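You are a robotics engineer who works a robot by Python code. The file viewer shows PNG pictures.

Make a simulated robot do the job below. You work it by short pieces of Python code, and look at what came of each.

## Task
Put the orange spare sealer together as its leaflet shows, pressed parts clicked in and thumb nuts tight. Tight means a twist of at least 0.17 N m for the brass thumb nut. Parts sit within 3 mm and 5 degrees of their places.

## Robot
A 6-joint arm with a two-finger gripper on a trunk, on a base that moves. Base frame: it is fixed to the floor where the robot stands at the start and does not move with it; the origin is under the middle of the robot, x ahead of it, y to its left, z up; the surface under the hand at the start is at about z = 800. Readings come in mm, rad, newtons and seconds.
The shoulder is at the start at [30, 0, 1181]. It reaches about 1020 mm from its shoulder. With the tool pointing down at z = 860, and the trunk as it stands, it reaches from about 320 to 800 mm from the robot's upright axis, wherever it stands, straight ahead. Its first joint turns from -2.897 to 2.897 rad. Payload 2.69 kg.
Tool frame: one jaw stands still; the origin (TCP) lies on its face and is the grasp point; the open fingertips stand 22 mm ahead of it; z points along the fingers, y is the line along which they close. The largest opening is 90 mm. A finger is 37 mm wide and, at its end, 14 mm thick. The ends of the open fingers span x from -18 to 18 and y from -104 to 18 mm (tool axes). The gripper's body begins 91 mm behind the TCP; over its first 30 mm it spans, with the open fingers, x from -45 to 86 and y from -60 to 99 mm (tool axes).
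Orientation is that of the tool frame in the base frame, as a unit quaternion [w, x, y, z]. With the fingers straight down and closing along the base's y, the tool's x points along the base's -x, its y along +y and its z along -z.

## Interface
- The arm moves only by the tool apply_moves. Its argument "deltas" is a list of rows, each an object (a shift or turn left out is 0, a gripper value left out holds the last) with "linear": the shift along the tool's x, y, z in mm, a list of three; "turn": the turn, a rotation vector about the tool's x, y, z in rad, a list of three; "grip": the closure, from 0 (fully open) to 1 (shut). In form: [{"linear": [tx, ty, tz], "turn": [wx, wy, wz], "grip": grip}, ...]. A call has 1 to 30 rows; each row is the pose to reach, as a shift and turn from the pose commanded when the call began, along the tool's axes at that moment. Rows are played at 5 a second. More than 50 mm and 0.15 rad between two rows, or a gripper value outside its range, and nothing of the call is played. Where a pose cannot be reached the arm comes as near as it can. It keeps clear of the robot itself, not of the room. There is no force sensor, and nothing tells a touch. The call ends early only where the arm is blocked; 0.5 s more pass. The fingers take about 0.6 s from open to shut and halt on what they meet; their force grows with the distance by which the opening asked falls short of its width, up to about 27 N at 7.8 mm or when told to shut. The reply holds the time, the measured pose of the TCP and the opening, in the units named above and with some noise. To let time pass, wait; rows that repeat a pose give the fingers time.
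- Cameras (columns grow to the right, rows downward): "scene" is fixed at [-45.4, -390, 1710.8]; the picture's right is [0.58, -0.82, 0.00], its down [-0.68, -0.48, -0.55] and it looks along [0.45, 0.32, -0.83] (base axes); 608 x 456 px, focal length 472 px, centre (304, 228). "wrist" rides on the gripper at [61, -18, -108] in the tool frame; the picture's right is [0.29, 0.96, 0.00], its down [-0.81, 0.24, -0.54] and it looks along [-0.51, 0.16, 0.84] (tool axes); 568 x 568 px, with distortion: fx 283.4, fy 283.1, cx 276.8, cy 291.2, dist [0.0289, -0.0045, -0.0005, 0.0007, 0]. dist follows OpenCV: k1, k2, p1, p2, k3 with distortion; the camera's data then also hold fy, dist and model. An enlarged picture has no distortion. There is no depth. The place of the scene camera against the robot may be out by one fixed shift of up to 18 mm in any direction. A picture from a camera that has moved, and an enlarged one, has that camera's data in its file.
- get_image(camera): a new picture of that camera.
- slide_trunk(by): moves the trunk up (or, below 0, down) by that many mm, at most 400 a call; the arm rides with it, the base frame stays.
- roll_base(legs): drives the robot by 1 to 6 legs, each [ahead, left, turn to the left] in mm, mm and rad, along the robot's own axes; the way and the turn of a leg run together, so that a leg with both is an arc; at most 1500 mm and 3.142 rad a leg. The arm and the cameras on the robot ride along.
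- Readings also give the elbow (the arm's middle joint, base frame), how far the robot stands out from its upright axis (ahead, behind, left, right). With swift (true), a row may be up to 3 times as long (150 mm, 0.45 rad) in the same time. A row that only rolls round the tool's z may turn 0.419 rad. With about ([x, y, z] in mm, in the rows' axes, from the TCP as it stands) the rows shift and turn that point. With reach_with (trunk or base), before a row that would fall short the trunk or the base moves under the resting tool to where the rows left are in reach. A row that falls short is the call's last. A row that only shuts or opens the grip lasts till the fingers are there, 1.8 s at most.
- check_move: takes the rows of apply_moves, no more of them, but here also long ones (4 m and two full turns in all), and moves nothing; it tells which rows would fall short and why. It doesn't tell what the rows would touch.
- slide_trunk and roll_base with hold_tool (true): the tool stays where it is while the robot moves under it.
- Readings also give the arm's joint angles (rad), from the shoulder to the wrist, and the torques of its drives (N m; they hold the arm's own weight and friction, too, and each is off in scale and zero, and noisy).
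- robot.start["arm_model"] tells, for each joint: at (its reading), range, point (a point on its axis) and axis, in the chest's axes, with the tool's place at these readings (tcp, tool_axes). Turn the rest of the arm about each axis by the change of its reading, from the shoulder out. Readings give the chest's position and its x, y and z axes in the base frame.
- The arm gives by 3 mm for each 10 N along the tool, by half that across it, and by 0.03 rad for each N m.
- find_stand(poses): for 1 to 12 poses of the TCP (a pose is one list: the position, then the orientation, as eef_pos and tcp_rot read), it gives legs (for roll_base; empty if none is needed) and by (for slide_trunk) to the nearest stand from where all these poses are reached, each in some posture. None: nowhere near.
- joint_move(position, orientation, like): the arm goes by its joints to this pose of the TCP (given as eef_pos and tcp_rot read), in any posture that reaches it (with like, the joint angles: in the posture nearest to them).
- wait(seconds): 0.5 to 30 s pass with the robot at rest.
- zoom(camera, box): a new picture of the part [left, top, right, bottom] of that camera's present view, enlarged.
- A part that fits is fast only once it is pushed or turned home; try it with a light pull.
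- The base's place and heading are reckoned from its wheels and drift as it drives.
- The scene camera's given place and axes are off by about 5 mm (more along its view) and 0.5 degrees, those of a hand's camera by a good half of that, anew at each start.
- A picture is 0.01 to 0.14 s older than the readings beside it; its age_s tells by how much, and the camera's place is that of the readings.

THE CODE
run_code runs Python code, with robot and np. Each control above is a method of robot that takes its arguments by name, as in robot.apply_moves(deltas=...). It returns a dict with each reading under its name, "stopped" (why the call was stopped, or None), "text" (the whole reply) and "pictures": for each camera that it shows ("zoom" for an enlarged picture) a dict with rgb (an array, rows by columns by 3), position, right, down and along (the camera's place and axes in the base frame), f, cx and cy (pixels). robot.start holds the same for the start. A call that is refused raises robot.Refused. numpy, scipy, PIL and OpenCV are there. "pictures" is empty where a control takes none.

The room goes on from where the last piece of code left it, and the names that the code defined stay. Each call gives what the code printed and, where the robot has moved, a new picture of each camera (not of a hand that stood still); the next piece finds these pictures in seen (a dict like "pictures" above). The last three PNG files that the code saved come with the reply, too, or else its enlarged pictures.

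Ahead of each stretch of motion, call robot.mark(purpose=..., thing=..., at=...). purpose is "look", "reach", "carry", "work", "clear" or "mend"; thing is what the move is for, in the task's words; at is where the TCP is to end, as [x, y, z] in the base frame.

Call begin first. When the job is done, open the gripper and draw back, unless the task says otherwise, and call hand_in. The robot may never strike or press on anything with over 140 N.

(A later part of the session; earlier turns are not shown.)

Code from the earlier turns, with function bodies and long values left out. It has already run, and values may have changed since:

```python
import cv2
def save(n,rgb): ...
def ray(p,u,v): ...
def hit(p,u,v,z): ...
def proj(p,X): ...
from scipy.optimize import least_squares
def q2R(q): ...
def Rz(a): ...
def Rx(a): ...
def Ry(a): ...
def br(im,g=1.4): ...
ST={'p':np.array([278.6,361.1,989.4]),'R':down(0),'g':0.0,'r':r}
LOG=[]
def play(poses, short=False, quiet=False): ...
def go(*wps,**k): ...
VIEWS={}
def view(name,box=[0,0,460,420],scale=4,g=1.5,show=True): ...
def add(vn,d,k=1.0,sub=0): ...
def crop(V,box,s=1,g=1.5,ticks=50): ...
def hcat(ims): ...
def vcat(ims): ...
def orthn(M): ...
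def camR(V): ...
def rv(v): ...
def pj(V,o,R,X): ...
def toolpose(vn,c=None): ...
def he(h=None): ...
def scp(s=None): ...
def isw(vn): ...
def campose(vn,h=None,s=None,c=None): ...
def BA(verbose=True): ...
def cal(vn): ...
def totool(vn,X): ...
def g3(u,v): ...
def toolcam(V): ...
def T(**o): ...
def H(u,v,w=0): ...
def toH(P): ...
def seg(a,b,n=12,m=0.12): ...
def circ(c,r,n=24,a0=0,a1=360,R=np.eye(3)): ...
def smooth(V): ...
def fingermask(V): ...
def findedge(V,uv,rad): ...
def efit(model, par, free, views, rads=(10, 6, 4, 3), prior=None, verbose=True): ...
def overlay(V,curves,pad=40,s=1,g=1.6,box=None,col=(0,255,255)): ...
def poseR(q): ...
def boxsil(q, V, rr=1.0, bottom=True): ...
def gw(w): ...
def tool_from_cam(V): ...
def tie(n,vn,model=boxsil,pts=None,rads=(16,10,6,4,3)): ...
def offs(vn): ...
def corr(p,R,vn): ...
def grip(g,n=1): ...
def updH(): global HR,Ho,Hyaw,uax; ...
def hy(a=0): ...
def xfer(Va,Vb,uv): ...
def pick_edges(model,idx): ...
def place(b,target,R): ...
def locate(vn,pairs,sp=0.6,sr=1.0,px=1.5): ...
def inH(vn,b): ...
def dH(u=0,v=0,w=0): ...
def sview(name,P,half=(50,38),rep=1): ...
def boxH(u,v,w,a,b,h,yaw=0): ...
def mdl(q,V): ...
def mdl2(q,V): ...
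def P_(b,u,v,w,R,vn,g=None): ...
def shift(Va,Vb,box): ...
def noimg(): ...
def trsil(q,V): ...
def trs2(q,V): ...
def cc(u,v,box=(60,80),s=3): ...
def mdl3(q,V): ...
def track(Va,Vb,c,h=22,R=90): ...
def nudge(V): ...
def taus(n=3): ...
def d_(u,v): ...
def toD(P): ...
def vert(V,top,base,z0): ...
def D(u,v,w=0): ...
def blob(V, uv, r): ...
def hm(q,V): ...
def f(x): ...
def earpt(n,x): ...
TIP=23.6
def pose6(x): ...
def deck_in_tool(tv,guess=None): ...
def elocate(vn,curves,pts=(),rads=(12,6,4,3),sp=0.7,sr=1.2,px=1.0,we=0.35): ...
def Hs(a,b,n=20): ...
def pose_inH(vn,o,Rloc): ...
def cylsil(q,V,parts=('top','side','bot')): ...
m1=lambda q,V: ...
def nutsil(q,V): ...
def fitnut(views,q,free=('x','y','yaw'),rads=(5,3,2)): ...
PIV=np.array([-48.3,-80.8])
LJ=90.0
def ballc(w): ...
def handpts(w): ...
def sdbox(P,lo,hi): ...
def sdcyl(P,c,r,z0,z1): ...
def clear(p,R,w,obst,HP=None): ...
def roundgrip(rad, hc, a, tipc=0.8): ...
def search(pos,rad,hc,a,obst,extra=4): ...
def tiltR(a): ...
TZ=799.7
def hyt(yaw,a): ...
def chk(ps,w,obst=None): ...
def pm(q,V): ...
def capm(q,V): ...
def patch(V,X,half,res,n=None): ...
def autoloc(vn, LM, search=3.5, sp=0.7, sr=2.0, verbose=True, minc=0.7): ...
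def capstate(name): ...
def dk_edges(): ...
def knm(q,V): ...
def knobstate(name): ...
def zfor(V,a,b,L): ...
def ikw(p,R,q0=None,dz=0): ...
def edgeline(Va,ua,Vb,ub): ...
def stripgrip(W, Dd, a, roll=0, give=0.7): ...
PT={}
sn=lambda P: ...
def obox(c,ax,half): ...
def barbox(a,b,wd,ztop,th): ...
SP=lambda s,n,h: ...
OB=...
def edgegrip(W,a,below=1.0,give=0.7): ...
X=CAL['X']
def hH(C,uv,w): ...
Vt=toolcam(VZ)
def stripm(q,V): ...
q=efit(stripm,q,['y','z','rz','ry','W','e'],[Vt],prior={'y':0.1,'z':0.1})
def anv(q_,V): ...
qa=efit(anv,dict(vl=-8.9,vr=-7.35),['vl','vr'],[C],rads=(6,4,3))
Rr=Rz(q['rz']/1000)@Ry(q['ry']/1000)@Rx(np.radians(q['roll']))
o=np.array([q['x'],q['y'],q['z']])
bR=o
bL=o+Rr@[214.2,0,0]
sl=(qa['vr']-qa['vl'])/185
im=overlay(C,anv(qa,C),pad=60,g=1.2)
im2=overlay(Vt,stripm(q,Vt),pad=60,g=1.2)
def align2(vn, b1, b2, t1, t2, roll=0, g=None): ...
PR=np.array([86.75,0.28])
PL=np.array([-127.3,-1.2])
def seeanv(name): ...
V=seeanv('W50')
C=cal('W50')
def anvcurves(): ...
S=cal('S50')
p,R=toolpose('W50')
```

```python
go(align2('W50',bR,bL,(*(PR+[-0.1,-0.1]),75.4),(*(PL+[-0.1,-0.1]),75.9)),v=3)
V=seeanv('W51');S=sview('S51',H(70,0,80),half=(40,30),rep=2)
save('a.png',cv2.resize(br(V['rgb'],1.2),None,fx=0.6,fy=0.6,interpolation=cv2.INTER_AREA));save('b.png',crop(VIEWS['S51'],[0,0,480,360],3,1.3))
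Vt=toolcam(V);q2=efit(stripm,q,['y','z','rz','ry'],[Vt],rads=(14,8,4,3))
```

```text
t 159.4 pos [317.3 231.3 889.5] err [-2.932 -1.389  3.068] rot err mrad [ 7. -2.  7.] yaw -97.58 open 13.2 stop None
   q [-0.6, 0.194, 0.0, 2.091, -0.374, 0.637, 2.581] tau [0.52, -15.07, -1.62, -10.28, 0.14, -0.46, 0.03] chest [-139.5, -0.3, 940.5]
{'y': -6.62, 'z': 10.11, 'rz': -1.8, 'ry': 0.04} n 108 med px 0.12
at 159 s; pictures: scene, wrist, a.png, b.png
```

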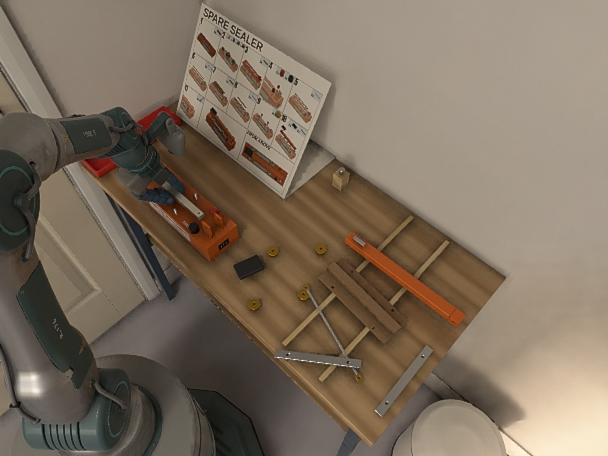

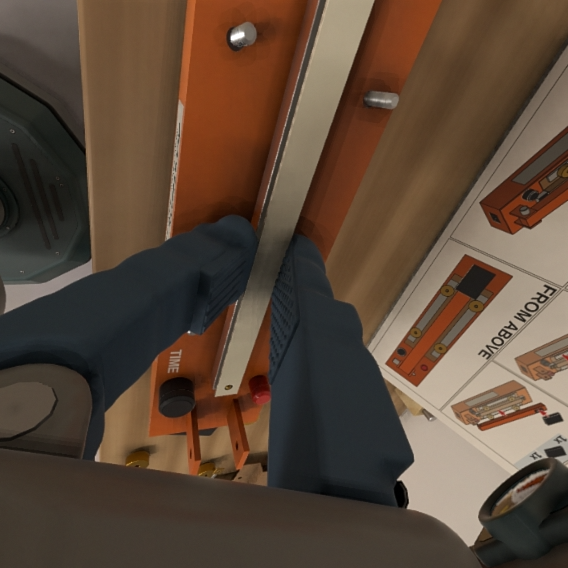

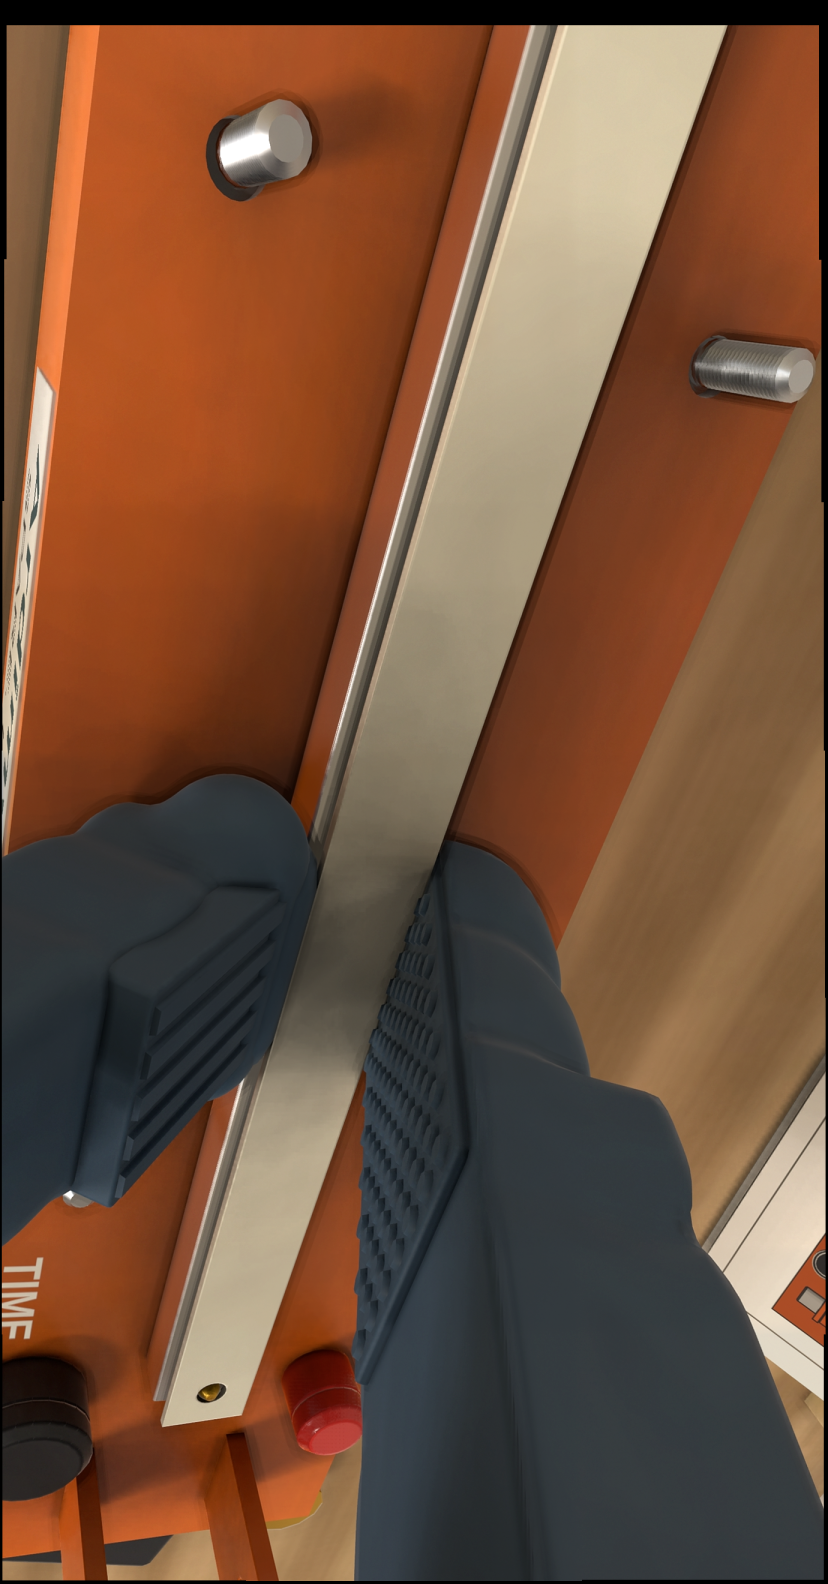

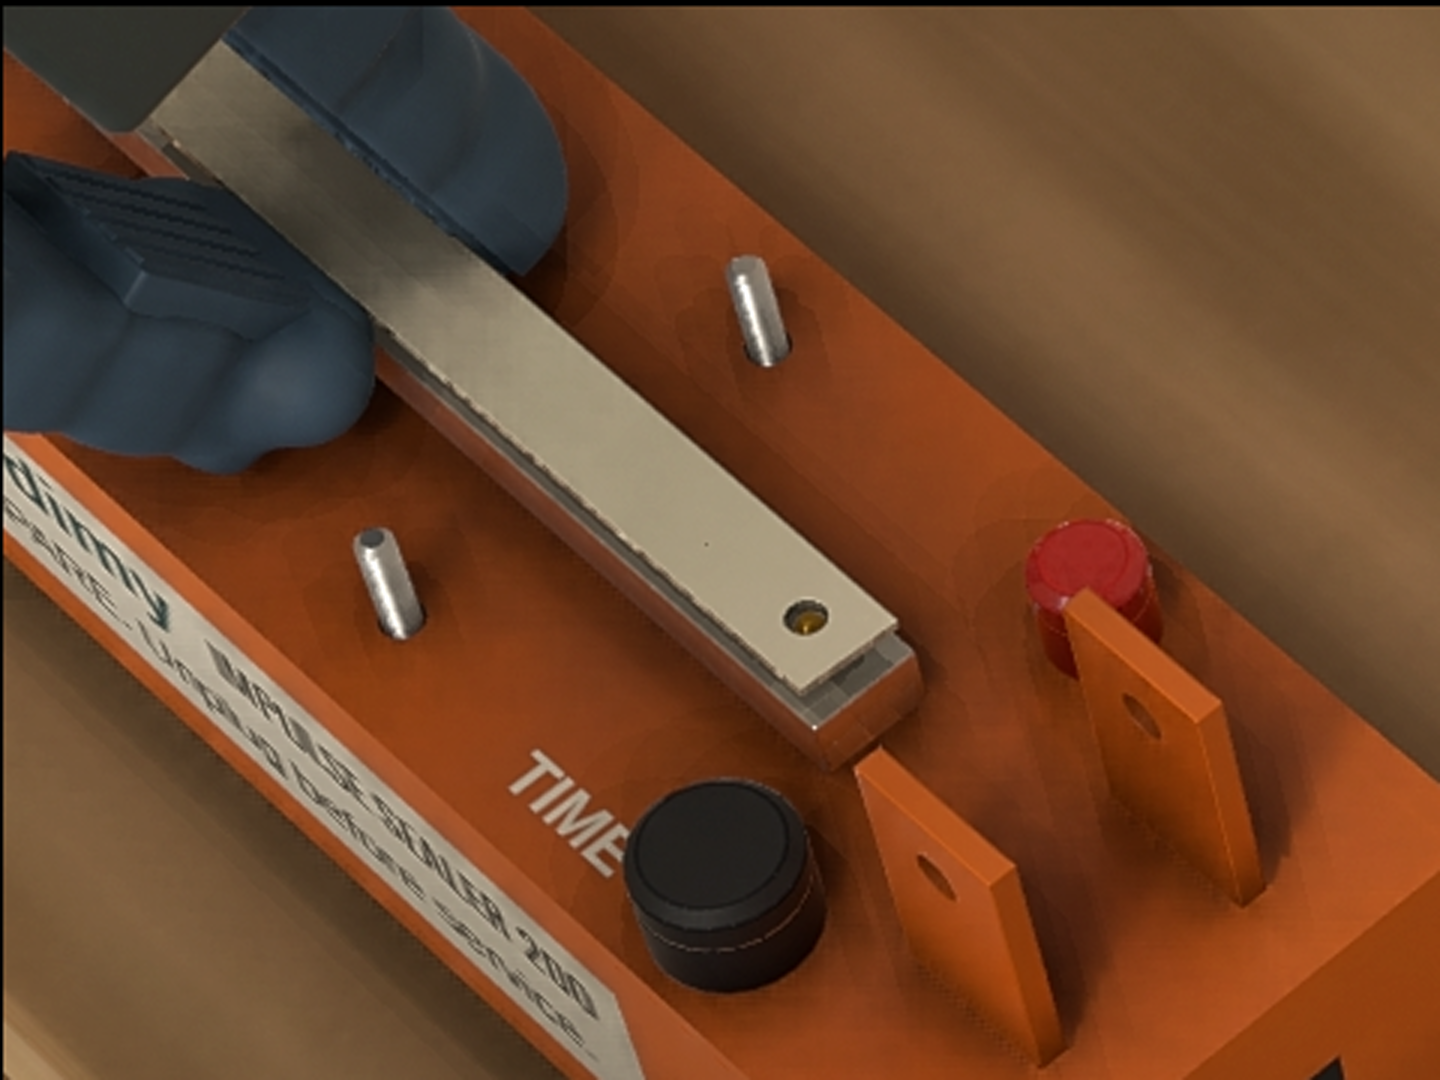

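```python
P3=[(H(-80,-29,79),(286.5/.6,138/.6)),(H(-80,29,79),(800.5/.6,375/.6)),(X['AnNR'],(155/.6,1400/.6))]
locate('W51',P3,sp=1.5,sr=2.0)
elocate('W51',anvcurves(),P3,rads=(5,4,3),sp=1.5,sr=2,px=2)
def holes(q):
    Rr=Rz(q['rz']/1000)@Ry(q['ry']/1000)@Rx(np.radians(q['roll']));o=np.array([q['x'],q['y'],q['z']]);return o,o+Rr@[214.2,0,0]
print('holes',[inH('W51',b) for b in holes(q2)],PR,PL,offs('W51')[0])
for e in LOG[-12:]: print(e[0].round(1),(np.array(e[3]['eef_pos'])-e[0]).round(1),e[3]['joint torques'],e[3]['joint angles'])
for i in range(3):
    r=robot.get_image(camera='wrist');print({k_:r.get(k_) for k_ in ('eef_pos','joint torques')})
noimg()
```

```text
view corr [ 0.666 -0.291 -0.564  0.251 -0.354  1.535] res px [-0.7 -1.4 -0.1  2.5  2.1 -0.4]
view corr [ 0.686 -0.239 -0.578 -0.334 -0.047  3.028] edges px [0.1, -0.2] pts [[1.7, -0.6], [1.1, 4.7], [0.6, -0.5]]
holes [array([86.402,  0.223, 79.078]), array([-127.794,   -1.189,   79.174])] [86.75  0.28] [-127.3   -1.2] [-1.411 -1.045  3.477]
[270.  143.8 884.8] [-1.   0.   0.5] [0.26, -15.91, -1.25, -8.99, 0.05, -0.23, 0.12] [-0.283, 0.251, 0.0, 2.318, 0.288, 0.471, 0.466]
[268.6 145.4 908.8] [ 0.  -1.1  0.5] [0.75, -16.37, -1.68, -9.26, 0.17, -0.18, 0.0] [-0.288, 0.199, 0.0, 2.304, 0.258, 0.534, 0.504]
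[ 212.5 -231.8  957.3] [-0.  -1.1 -0.3] [0.49, -13.69, -1.27, -9.89, 0.46, -0.15, 0.08] [0.836, 0.049, 0.0, 2.395, 0.716, 0.559, 0.023]
[ 210.4 -233.   832.9] [-0.7 -1.  -0.6] [1.09, -14.19, -1.59, -9.03, 0.41, 0.3, 0.11] [0.929, 0.134, 0.0, 2.496, 1.248, 0.539, -0.597]
[ 210.4 -233.   832.9] [-0.4 -0.6 -0.5] [0.44, -14.1, -1.79, -8.41, 0.43, 0.32, 0.08] [0.927, 0.136, 0.0, 2.494, 1.246, 0.538, -0.593]
[ 265.8 -242.8  841.1] [-0.4 -0.4 -1.5] [0.74, -17.74, -1.5, -10.2, 0.23, -0.34, 0.07] [0.661, 0.178, 0.0, 2.286, 0.415, 0.414, 0.846]
[ 268.2 -242.3  828.9] [-0.3 -1.7 -0.4] [0.55, -17.19, -1.7, -10.47, 0.1, -0.29, 0.11] [0.66, 0.204, 0.0, 2.293, 0.463, 0.384, 0.81]
[ 268.2 -242.3  828.9] [-1.1 -0.3 -0.5] [1.03, -17.95, -1.68, -9.76, 0.08, -0.29, 0.14] [0.661, 0.208, 0.0, 2.292, 0.464, 0.387, 0.806]
[ 278.9 -230.9  857.6] [-0.5 -0.4  0.7] [0.65, -16.67, -1.3, -11.14, 0.24, -0.33, 0.02] [0.62, 0.152, 0.0, 2.258, 0.361, 0.457, 0.955]
[319.7 230.8 900.4] [-2.  -0.3  2.4] [0.12, -18.51, -1.49, -12.06, -0.27, -0.36, 0.07] [-0.597, 0.171, 0.0, 2.082, -0.358, 0.663, 2.562]
[320.6 231.9 892.1] [-0.5 -2.2 -0.1] [0.85, -19.85, -1.47, -11.44, -0.15, -0.35, 0.04] [-0.597, 0.188, 0.0, 2.091, -0.368, 0.642, 2.574]
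[320.2 232.7 886.4] [-2.9 -1.4  3.1] [0.52, -15.07, -1.62, -10.28, 0.14, -0.46, 0.03] [-0.6, 0.194, 0.0, 2.091, -0.374, 0.637, 2.581]
{'eef_pos': None, 'joint torques': None}
{'eef_pos': None, 'joint torques': None}
{'eef_pos': None, 'joint torques': None}
at 159 s; pictures: z.png
```

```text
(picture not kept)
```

```python
robot.mark(purpose='clear',thing='cream strip',at=ST['p'].tolist())
grip(gw(17.3))
V=seeanv('W52');S=sview('S52',H(70,0,80),half=(40,30),rep=2)
save('a.png',cv2.resize(br(V['rgb'],1.2),None,fx=0.6,fy=0.6,interpolation=cv2.INTER_AREA));save('b.png',crop(VIEWS['S52'],[0,0,480,360],3,1.3))
```

```text
t 160.1 pos [320.1 230.9 891.1] err [-0.132 -1.789  4.668] rot err mrad [ 3. -1.  4.] yaw -97.71 open 14.4 stop None
at 160 s; pictures: scene, wrist, a.png, b.png
```

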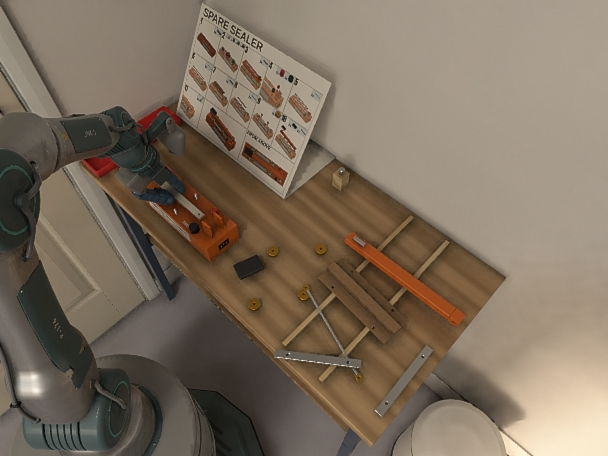

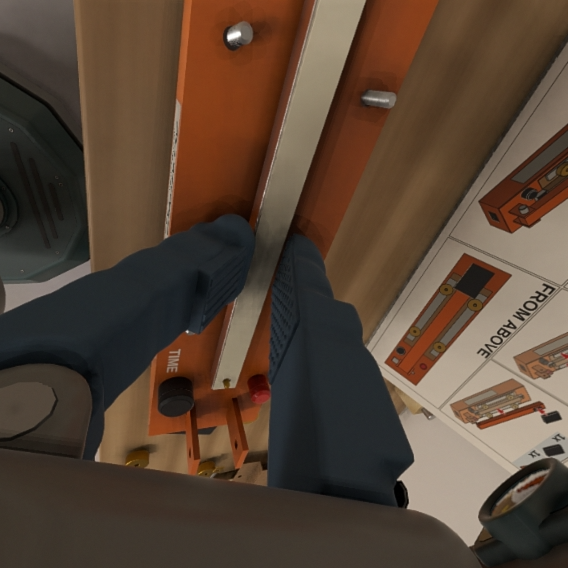

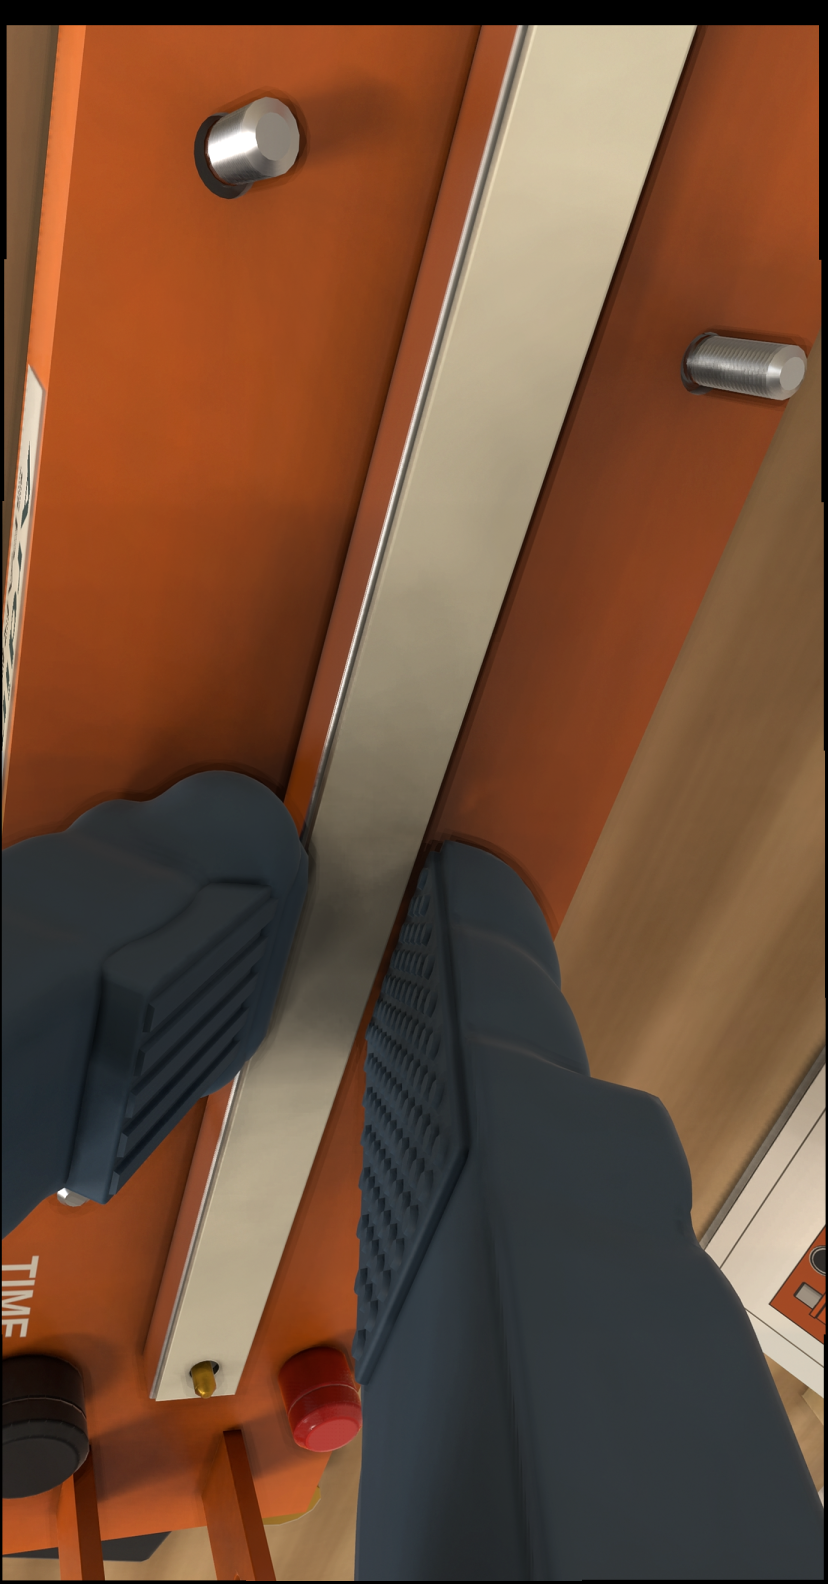

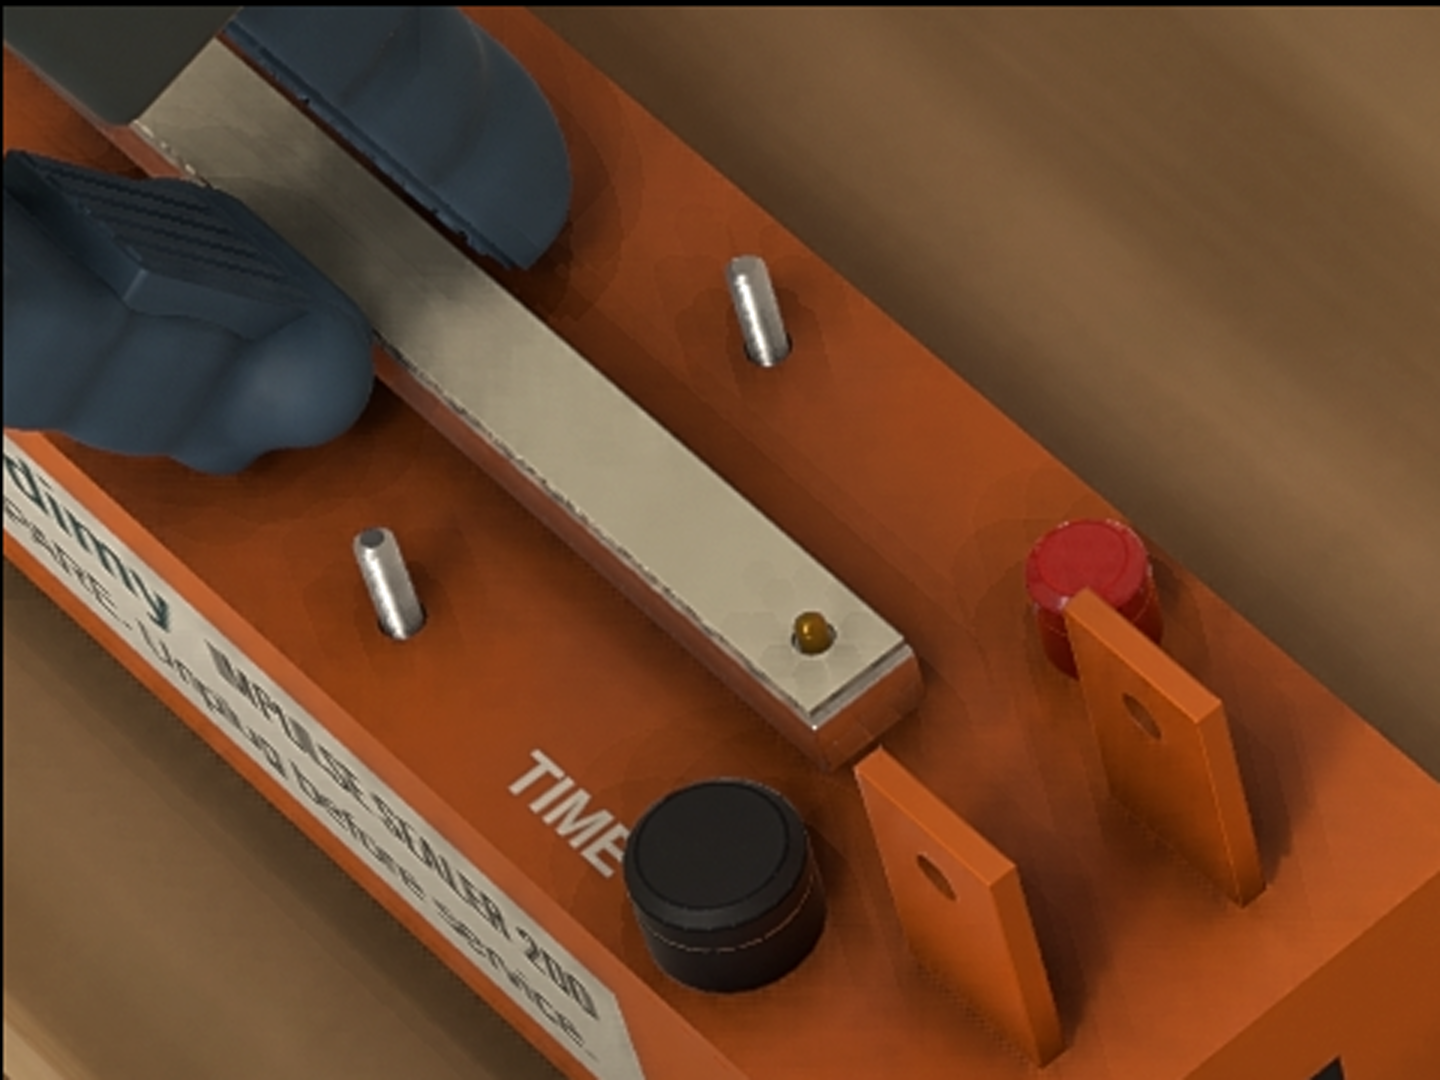

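```python
P3=[(H(-80,-29,79),(273.5/.6,135.5/.6)),(H(-80,29,79),(792/.6,373/.6)),(X['AnNR'],(151/.6,1397/.6))]
locate('W52',P3,sp=1.5,sr=2.0);print(offs('W52')[0],offs('W51')[0])
p,R=toolpose('W52');w_=14.4;b=ballc(w_);print('ball',toH(p+R@np.r_[0,b]),'tip',toH(p+R@[0,0,TIP]))
def sph(V,c,r,n=40):
    d=c-V['position'];d/=np.linalg.norm(d);a=np.cross(d,[0,0,1]);a/=np.linalg.norm(a);return circ(c,r,n,R=np.stack([a,np.cross(d,a),d],1))
S=cal('S52');C=cal('W52')
cur=lambda V:[sph(V,p+R@np.r_[x,b],10) for x in (-10,10)]+[np.array([p+R@[x,0,TIP] for x in np.linspace(-18,18,10)])]
a=overlay(S,cur(S),box=[0,0,220,200],s=5,g=2.2);b2=overlay(C,cur(C),box=[0,1150,1000,2150],g=2)
save('a.png',hcat([a,cv2.resize(b2,None,fx=0.7,fy=0.7)]))
print(ST['r']['joint torques'])
```

```text
view corr [ 0.466  0.267 -0.751 -0.128 -0.156  1.849] res px [-0.5 -1.  -0.2  1.4  1.7 -0.2]
[-0.558 -1.045  3.953] [-1.411 -1.045  3.477]
ball [ -2.066 -17.519  77.736] tip [-2.087 11.305 69.055]
[-0.38, -13.84, -1.46, -7.62, 0.32, -0.27, 0.12]
at 160 s; pictures: a.png
```

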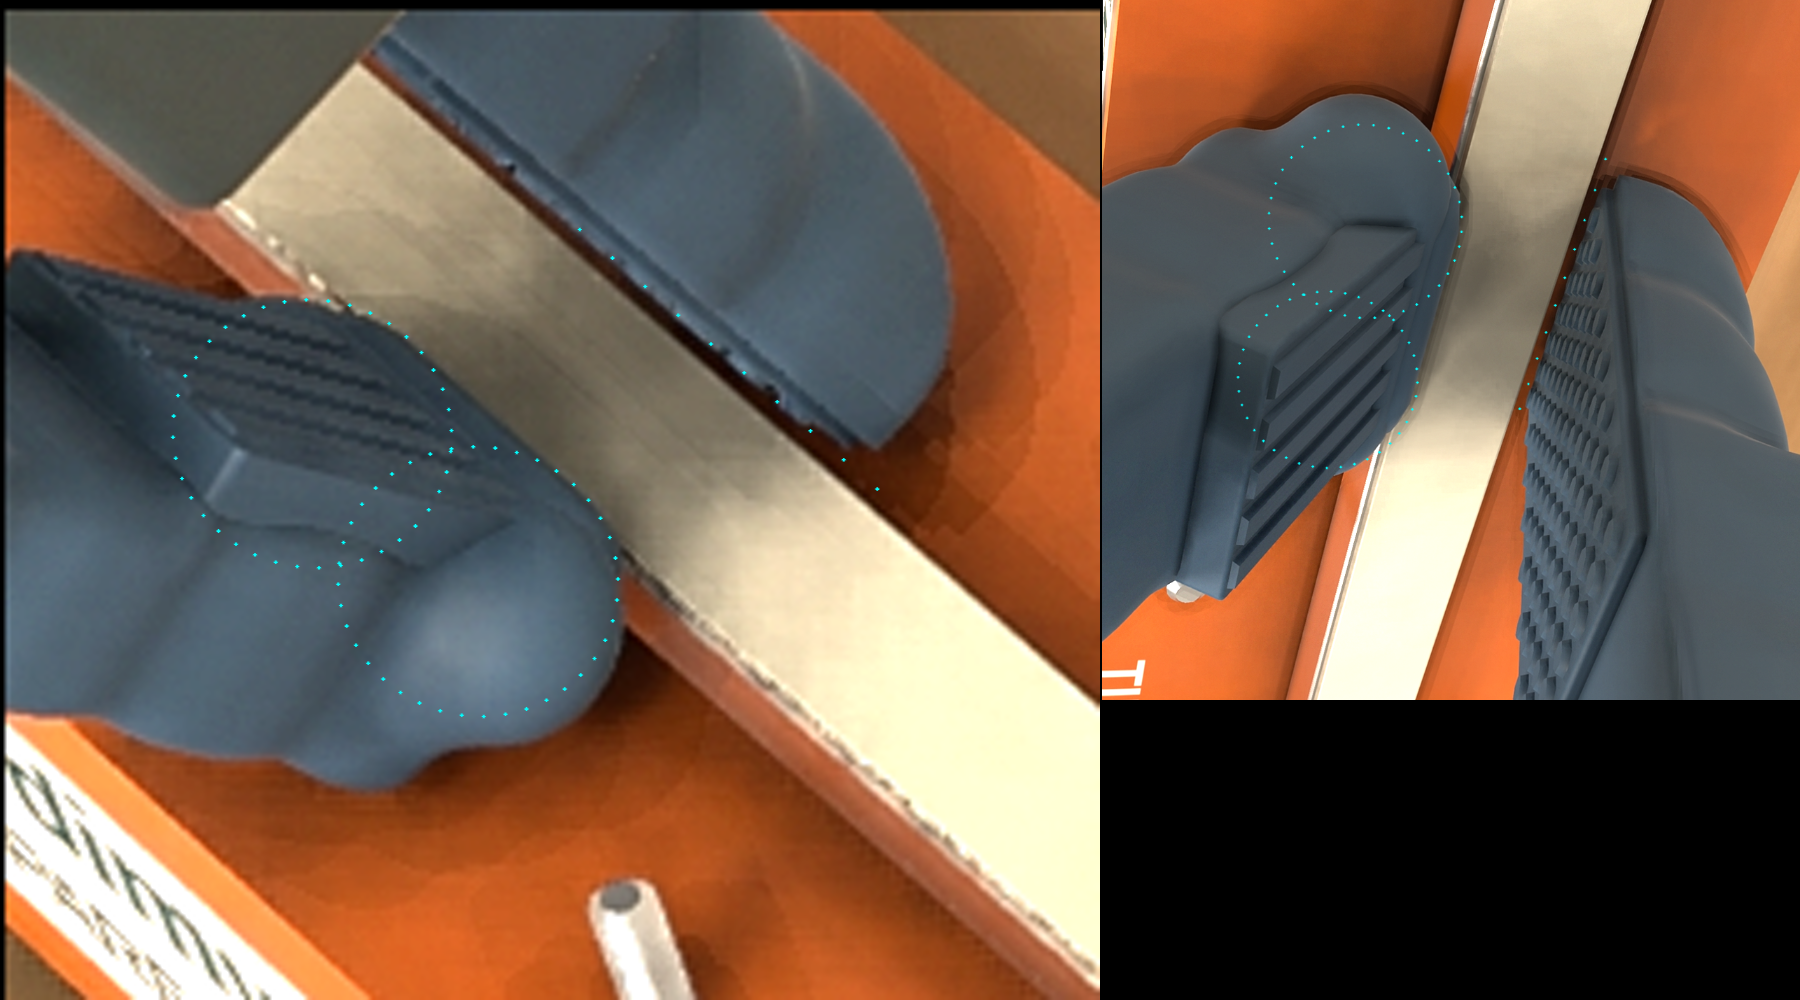

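```python
sc=lambda L_:[(np.array(u)+0.5)/5-0.5 for u in L_]
wr=lambda L_:[np.array([(u[0]-1100)/0.7,u[1]/0.7+1150]) for u in L_]
B1=(sc([(622,600),(620,650),(600,695),(565,730),(520,744),(470,747)]),wr([(1285,122),(1310,103),(1352,94),(1395,104),(1430,133),(1450,175)]))
B2=(sc([(430,765),(400,785),(365,791),(325,780),(295,762)]),wr([(1265,129),(1240,128),(1210,138),(1185,158)]))
for B in (B1,B2):
    def f(x):
        h,y,z,r=x;res=[]
        for V,uvs,sg in ((S,B[0],-1),(C,B[1],1)):
            c=p+R@[sg*h,y,z]
            for uv in uvs: res.append(np.linalg.norm(np.cross(c-V['position'],ray(V,*uv)))-r)
        return np.array(res)
    s=least_squares(f,[10,-27,7,9]);h,y,z,r=s.x;c=toH(p+R@[0,y,z])
    ax=(b-PIV)/LJ;n=np.array([-ax[1],ax[0]]);n*=-np.sign(n[0]);d=np.array([y,z])-PIV
    print(s.x.round(2),s.fun.round(2),'centre',c.round(1),'bottom',(c[2]-r).round(2),'jaw coords',(d@ax).round(2),(d@n).round(2))
print(b)
print(robot.start['text'][:1500])
```

```text
[ 13.27 -26.     5.5    9.68] [ 0.05  0.02  0.05  0.15 -0.18 -0.11  0.09  0.11 -0.02 -0.05 -0.1   0.  ] centre [ -2.1 -19.2  77.7] bottom 67.97 jaw coords 89.13 1.42
[  9.6  -36.48   5.67   6.87] [ 0.06  0.12  0.04 -0.21 -0.11 -0.02 -0.15 -0.1   0.37] centre [ -2.  -29.   74.1] bottom 67.19 jaw coords 86.51 11.57
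[-24.4     5.969]
time_s: 0.0
eef_pos: [421.1, 361.4, 1137.6]
tcp_rot: [-0.001, 0.001, 1.0, -0.001]
opening: 90.1
joint angles: [-0.747, 0.387, 0.0, 1.74, 0.0, 1.012, 0.747]
joint torques: [0.5, -25.15, -1.55, -12.11, 0.01, -0.08, 0.08]
elbow: [171.8, 127.5, 1541.2]
trunk travel left (down, up): [-250.0, 290.0]
robot x, y, heading: [-1.0, -0.0, -0.002]
stands out: [482.0, 270.0, 474.0, 270.0]
chest position: [3.4, 2.4, 1180.7]
chest axes: [[1.0, 0.0, -0.0022], [0.0, 1.0, -0.0017], [0.0022, 0.0017, 1.0]]
at 160 s; pictures: none, as the robot has not moved
```

```python
for i,e in enumerate(LOG):
    r=e[3];p_=np.array(r['eef_pos']);R_=q2R(r['tcp_rot']);w_=r['opening']
    if w_>60: continue
    bc=p_+R_@np.r_[0,ballc(w_)];h=toH(bc);axw=R_@np.r_[0,(ballc(w_)-PIV)/LJ];ang=np.degrees(np.arccos(-axw[2]))
    onH=abs(h[0])<175 and abs(h[1])<55
    hh=h[2]-63.3 if onH else bc[2]-TZ
    if hh<19: print(i,'t',r['time_s'],'deck' if onH else 'table',h.round(0),'ball h %.1f'%hh,'ang %.0f'%ang,'w',w_,'cmd %.1f'%(90*(1-e[2])),'err',(p_-e[0]).round(1),r['joint torques'][1],r['joint torques'][3])
```

```text
4 t 18.2 deck [118.   0.  44.] ball h -19.4 ang 20 w 11.9 cmd 0.0 err [-0.1 -0.4 -0.1] -22.26 -8.25
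5 t 19.5 deck [119.  -1.  36.] ball h -27.2 ang 20 w 11.4 cmd 0.0 err [-1.3 -0.1  6.5] -14.22 -5.73
6 t 20.3 deck [119.  -1.  36.] ball h -27.1 ang 20 w 11.4 cmd 0.0 err [-1.3 -0.2 -2.2] -26.78 -10.02
7 t 21.0 deck [109.  -1.  33.] ball h -30.0 ang 13 w 21.6 cmd 22.0 err [-1.2 -0.2 -0.1] -23.93 -9.09
11 t 30.6 deck [65. -0. 43.] ball h -19.8 ang 2 w 34.7 cmd 0.0 err [-0.7 -2.8 -0. ] -21.36 -8.21
12 t 31.9 deck [63. -0. 33.] ball h -30.7 ang 2 w 34.7 cmd 0.0 err [-0.1 -1.3  4.7] -16.29 -5.91
13 t 32.6 deck [63. -0. 33.] ball h -30.8 ang 2 w 34.7 cmd 0.0 err [ 0.  -1.1 -3.3] -26.83 -10.23
14 t 34.0 deck [57. -0. 64.] ball h 1.0 ang 3 w 42.2 cmd 43.0 err [-0.1 -1.9  1.7] -21.79 -9.1
15 t 36.1 deck [110.  -0.  59.] ball h -4.1 ang 18 w 10.2 cmd 3.0 err [-1.1 -3.6  2.3] -19.13 -8.33
16 t 37.3 deck [118.   0.  60.] ball h -3.5 ang 23 w 2.4 cmd 3.0 err [-0.1 -0.3 11.4] -4.98 0.56
20 t 47.6 deck [-98.  -1.  42.] ball h -21.5 ang 9 w 24.9 cmd 0.0 err [-2.2 -1.7 -1.1] -31.24 -10.63
21 t 48.7 deck [-100.   -1.   34.] ball h -28.9 ang 9 w 24.9 cmd 0.0 err [-1.6  0.2  7.8] -21.02 -7.96
22 t 49.5 deck [-100.   -1.   34.] ball h -28.9 ang 9 w 24.9 cmd 0.0 err [-1.5  0.1 -1. ] -33.53 -11.27
23 t 50.1 deck [-92.  -0.  34.] ball h -29.2 ang 4 w 33.1 cmd 33.0 err [-1.   0.3 -0.4] -31.59 -9.79
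27 t 61.1 deck [-58.   0.  45.] ball h -18.4 ang 11 w 55.4 cmd 0.0 err [-1.1 -0.3  0.4] -28.64 -11.4
28 t 62.2 deck [-58.   1.  34.] ball h -28.9 ang 11 w 55.4 cmd 0.0 err [-0.3  0.   6.4] -19.78 -8.08
29 t 63.3 deck [-57.   1.  37.] ball h -26.7 ang 11 w 55.4 cmd 0.0 err [-0.7 -0.9 -0.6] -28.61 -10.87
30 t 64.3 deck [-57.   1.  36.] ball h -27.4 ang 11 w 55.4 cmd 0.0 err [ 0.1 -1.5 12.6] -13.23 -6.06
31 t 65.5 deck [-58.  -0.  36.] ball h -27.6 ang 11 w 55.4 cmd 0.0 err [-1.1  0.  -1.1] -29.99 -11.64
32 t 66.1 deck [-57.   1.  38.] ball h -25.3 ang 11 w 55.4 cmd 0.0 err [-0.1 -1.5 -0.5] -28.67 -11.7
33 t 67.2 deck [-58.   0.  35.] ball h -28.7 ang 11 w 55.4 cmd 0.0 err [-0.7 -0.2 10.4] -14.61 -6.86
34 t 67.8 deck [-58.   0.  35.] ball h -28.6 ang 11 w 55.4 cmd 0.0 err [-0.7 -0.1  0.3] -28.97 -10.24
36 t 70.5 deck [54. -2. 74.] ball h 11.1 ang 6 w 47.8 cmd 48.0 err [-1.7 -0.3  1.4] -21.75 -9.0
37 t 72.6 deck [63. -1. 37.] ball h -26.2 ang 2 w 35.2 cmd 0.0 err [-1.  -0.6 -0.9] -22.14 -8.06
38 t 74.0 deck [63. -1. 33.] ball h -30.1 ang 2 w 34.8 cmd 0.0 err [-0.6 -0.2  7.2] -12.84 -5.69
39 t 75.5 deck [62. -0. 35.] ball h -28.8 ang 2 w 34.8 cmd 0.0 err [ 0.2  0.4 -0.7] -27.29 -10.76
40 t 76.3 deck [62. -0. 35.] ball h -28.6 ang 2 w 34.8 cmd 0.0 err [0.1 0.4 1.7] -22.05 -8.9
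41 t 77.7 deck [52. -1. 33.] ball h -30.3 ang 5 w 45.8 cmd 46.0 err [-0.7 -0.9 -0.3] -22.0 -7.99
42 t 78.6 deck [56.  0. 34.] ball h -29.2 ang 5 w 45.8 cmd 46.0 err [ 0.3 -0.7  0.8] -21.64 -7.54
43 t 79.0 deck [57. -0. 33.] ball h -30.5 ang 5 w 45.8 cmd 46.0 err [ 0.  -1.  -0.5] -21.71 -7.15
44 t 81.8 deck [54. -0. 60.] ball h -2.8 ang 5 w 45.8 cmd 46.0 err [-0.2 -1.   0.2] -21.78 -9.31
54 t 104.9 deck [157.  -8.  82.] ball h 18.3 ang 10 w 23.1 cmd 0.0 err [-0.9 -1.6  2.9] -18.24 -8.85
55 t 106.0 deck [167.  -8.  77.] ball h 13.6 ang 2 w 34.5 cmd 34.0 err [-0.7 -0.8 -0.7] -19.76 -9.06
57 t 110.0 table [321.  30.   9.] ball h 8.5 ang 20 w 25.5 cmd 21.0 err [-0.2 -1.2 -0.1] -22.19 -7.11
58 t 110.6 table [310.  26.  14.] ball h 13.3 ang 28 w 13.5 cmd 0.0 err [-0.1 -0.9 -0.3] -23.03 -7.51
61 t 115.4 deck [117.  40.  80.] ball h 17.1 ang 31 w 12.7 cmd 0.0 err [-0.3 -1.1  0.8] -22.13 -9.2
62 t 116.3 deck [118.  39.  77.] ball h 14.1 ang 31 w 12.7 cmd 0.0 err [-1.2 -1.1  7.4] -13.98 -7.03
63 t 117.5 deck [116.  40.  78.] ball h 14.4 ang 30 w 12.7 cmd 0.0 err [-0.4  0.4 -0.6] -25.35 -10.03
64 t 118.0 deck [116.  40.  79.] ball h 16.2 ang 30 w 12.7 cmd 0.0 err [-0.4  0.4 -0.2] -25.35 -10.18
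65 t 118.5 deck [118.  40.  76.] ball h 12.4 ang 30 w 12.7 cmd 0.0 err [-0.1 -1.4 -0.3] -23.44 -8.89
66 t 119.4 deck [123.  41.  72.] ball h 8.9 ang 26 w 20.0 cmd 20.0 err [-1.4 -0.  -0.3] -22.41 -9.54
69 t 124.0 table [278. 223.   9.] ball h 8.8 ang 16 w 28.0 cmd 28.0 err [-1.5 -0.6 -0.7] -34.2 -10.01
70 t 124.7 table [270. 222.  12.] ball h 10.9 ang 21 w 20.6 cmd 0.0 err [-1.1 -0.1 -1. ] -33.82 -10.2
72 t 129.1 deck [120. -42.  79.] ball h 15.9 ang 21 w 20.6 cmd 0.0 err [-0.6 -1.   0.9] -17.86 -8.31
73 t 130.2 deck [120. -43.  73.] ball h 9.7 ang 22 w 20.6 cmd 0.0 err [-1.1 -0.5  5.1] -10.67 -6.04
74 t 131.3 deck [120. -43.  78.] ball h 14.3 ang 21 w 20.6 cmd 0.0 err [-1.5 -0.6  0.3] -19.66 -9.38
75 t 131.7 deck [121. -43.  74.] ball h 10.6 ang 21 w 20.6 cmd 0.0 err [-1.1 -1.3  0.8] -19.53 -9.76
76 t 132.5 deck [126. -45.  71.] ball h 8.2 ang 17 w 27.3 cmd 27.0 err [-1.   0.   0.5] -15.91 -8.99
79 t 140.5 table [479. -60.  13.] ball h 12.0 ang 48 w 17.0 cmd 17.5 err [-0.7 -1.  -0.6] -14.19 -9.03
82 t 144.9 table [472.  -6.  15.] ball h 13.9 ang 33 w 16.7 cmd 17.3 err [-0.3 -1.7 -0.4] -17.19 -10.47
83 t 149.6 table [471.  -4.  16.] ball h 15.8 ang 35 w 13.3 cmd 10.8 err [-1.1 -0.3 -0.5] -17.95 -9.76
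86 t 158.6 deck [ -0. -16.  80.] ball h 16.7 ang 35 w 13.3 cmd 10.8 err [-0.5 -2.2 -0.1] -19.85 -11.44
87 t 159.4 deck [ -1. -19.  78.] ball h 14.3 ang 35 w 13.2 cmd 10.8 err [-2.9 -1.4  3.1] -15.07 -10.28
88 t 160.1 deck [ -1. -17.  78.] ball h 15.2 ang 34 w 14.4 cmd 17.3 err [-0.1 -1.8  4.7] -13.84 -7.62
at 160 s; pictures: none, as the robot has not moved
```

```python
S=sview('S53',(280,-240,810),half=(85,80),rep=3);save('a.png',crop(VIEWS['S53'],[0,0,1020,960],1.6,1.3))
```

```text
at 160 s; pictures: a.png
```

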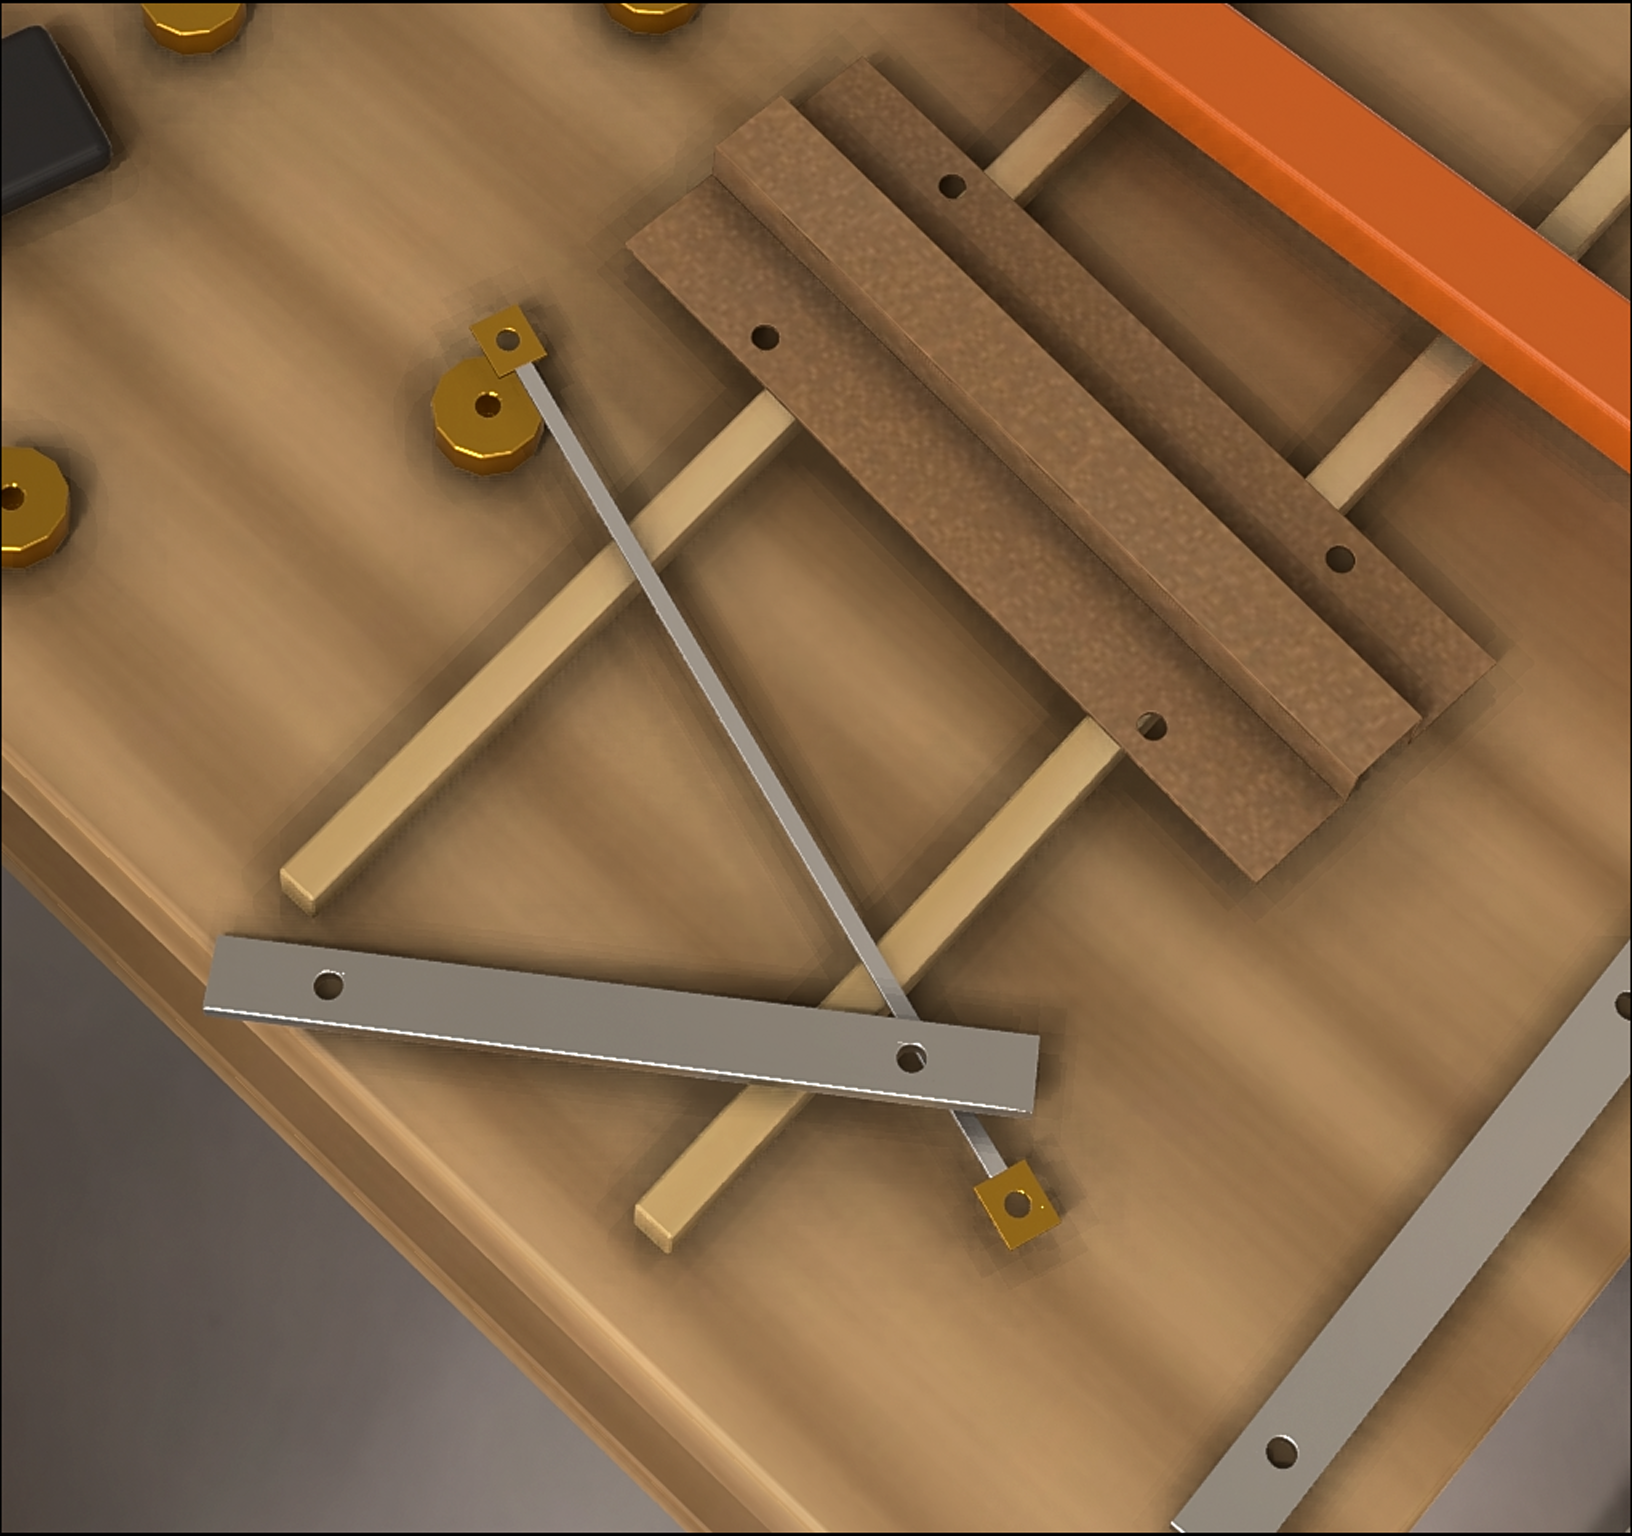

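```python
S=cal('S53');u16=lambda x,y:((x+0.5)/1.6-0.5,(y+0.5)/1.6-0.5)
tR=hit(S,*u16(1017,1204),811.9);print(tR)
for z in (813.5,814.7,816): 
    tL=hit(S,*u16(508,339),z);print(z,tL,np.linalg.norm(tL-tR))
tL=hit(S,*u16(508,339),814.7)
print('nut C',hit(S,*u16(488,404),813.2))
dW=(tR-tL)/np.linalg.norm(tR-tL);nW=np.cross([0,0,1],dW);nW/=np.linalg.norm(nW);uW=np.cross(dW,nW)
WP=lambda s,n,h: tR+s*dW+n*nW+h*uW
wn=lambda P:np.round([(P-tR)@dW,(P-tR)@nW,(P-tR)@uW],1)
dK=PT['kR']-PT['kL'];dK/=np.linalg.norm(dK)
# clamp's corners on the line of its holes
for uv,t in (((1031,1112),145),((1039,1036),145),((204,1008),-25),((221,935),-25)):
    d=ray(S,*u16(*uv));o=S['position'];P=o+d*((PT['kL']+t*dK-o)@dK)/(d@dK);print(P.round(1),wn(P),hit(S,*u16(*uv),(PT['kL']+t*dK)[2]).round(1))
nK=np.cross([0,0,1],dK);nK/=np.linalg.norm(nK)
OB['clamp1']=obox((PT['kL']+PT['kR'])/2-np.cross(dK,nK)*1.5,[dK,nK,np.cross(dK,nK)],[85,8.3,2.5]);OB.pop('cream',None)
OB['tab']=obox(WP(0,0,-0.75),[dW,nW,uW],[7,6,0.75]);OB['clamp2']=barbox((363,-407),(195,-387.6),16,803.2,3.5)
z0,wc=edgegrip(12,20,below=-1.0,give=0.5);print(z0,wc)
Rg=np.stack([-dW,nW,np.cross(-dW,nW)],1)@tiltR(20)
for sx in (7,8,9):
    pg=place((sx,0,z0),WP(0,6,0),Rg)
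    for dp,w_ in (((0,0,0),wc),(nW*1.5+[0,0,0.6],wc+4.5),(nW*1.5+[0,0,0.6]-Rg[:,2]*8,wc+4.5)):
        P,r=handpts(w_);Q=P@Rg.T+pg+dp;print(sx,{k_:round(float((f(Q)-r).min()),1) for k_,f in OB.items()})
print(pg,ikw(pg,Rg))
```

```text
[ 227.486 -323.302  811.9  ]
813.5 [ 322.493 -130.934  813.5  ] 214.5561580505104
814.7 [ 322.003 -131.265  814.7  ] 214.054525842293
816 [ 321.472 -131.624  816.   ] 213.51922261085588
nut C [ 307.174 -136.471  813.2  ]
[ 228.7 -319.4  861.6] [-4.7 -0.6 49.7] [ 241.6 -316.5  821.6]
[ 246.2 -312.   849.3] [-18.9  11.8  37.2] [ 255.6 -309.7  821.6]
[ 165.9 -166.1  804.5] [-113.7 -124.6   -8.9] [ 165.9 -166.2  804.7]
[ 180.9 -158.9  801.6] [-126.8 -114.4  -12. ] [ 180.1 -159.7  804.7]
12.881909463265078 9.861371203571363
7 {'table': 1.8, 'clamp1': 0.4, 'railR': 24.9, 'railL': 119.7, 'tab': -0.4, 'clamp2': 29.0}
7 {'table': 0.7, 'clamp1': 0.7, 'railR': 24.1, 'railL': 119.4, 'tab': 1.8, 'clamp2': 28.6}
7 {'table': 8.2, 'clamp1': 1.1, 'railR': 24.9, 'railL': 120.2, 'tab': 1.6, 'clamp2': 31.0}
8 {'table': 1.8, 'clamp1': 1.3, 'railR': 25.9, 'railL': 120.6, 'tab': -0.4, 'clamp2': 28.1}
8 {'table': 0.7, 'clamp1': 1.5, 'railR': 25.1, 'railL': 120.3, 'tab': 1.8, 'clamp2': 27.6}
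8 {'table': 8.2, 'clamp1': 1.8, 'railR': 25.9, 'railL': 121.1, 'tab': 1.6, 'clamp2': 30.1}
9 {'table': 1.8, 'clamp1': 2.2, 'railR': 26.8, 'railL': 121.5, 'tab': -0.4, 'clamp2': 27.1}
9 {'table': 0.7, 'clamp1': 2.3, 'railR': 26.0, 'railL': 121.2, 'tab': 1.8, 'clamp2': 26.7}
9 {'table': 8.2, 'clamp1': 2.6, 'railR': 26.8, 'railL': 122.1, 'tab': 1.6, 'clamp2': 29.2}
[ 224.873 -332.222  823.886] (array([0.85, 0.25, 0.  , 2.25, 0.42, 0.35, 0.81]), np.float64(0.0))
at 160 s; pictures: none, as the robot has not moved
```

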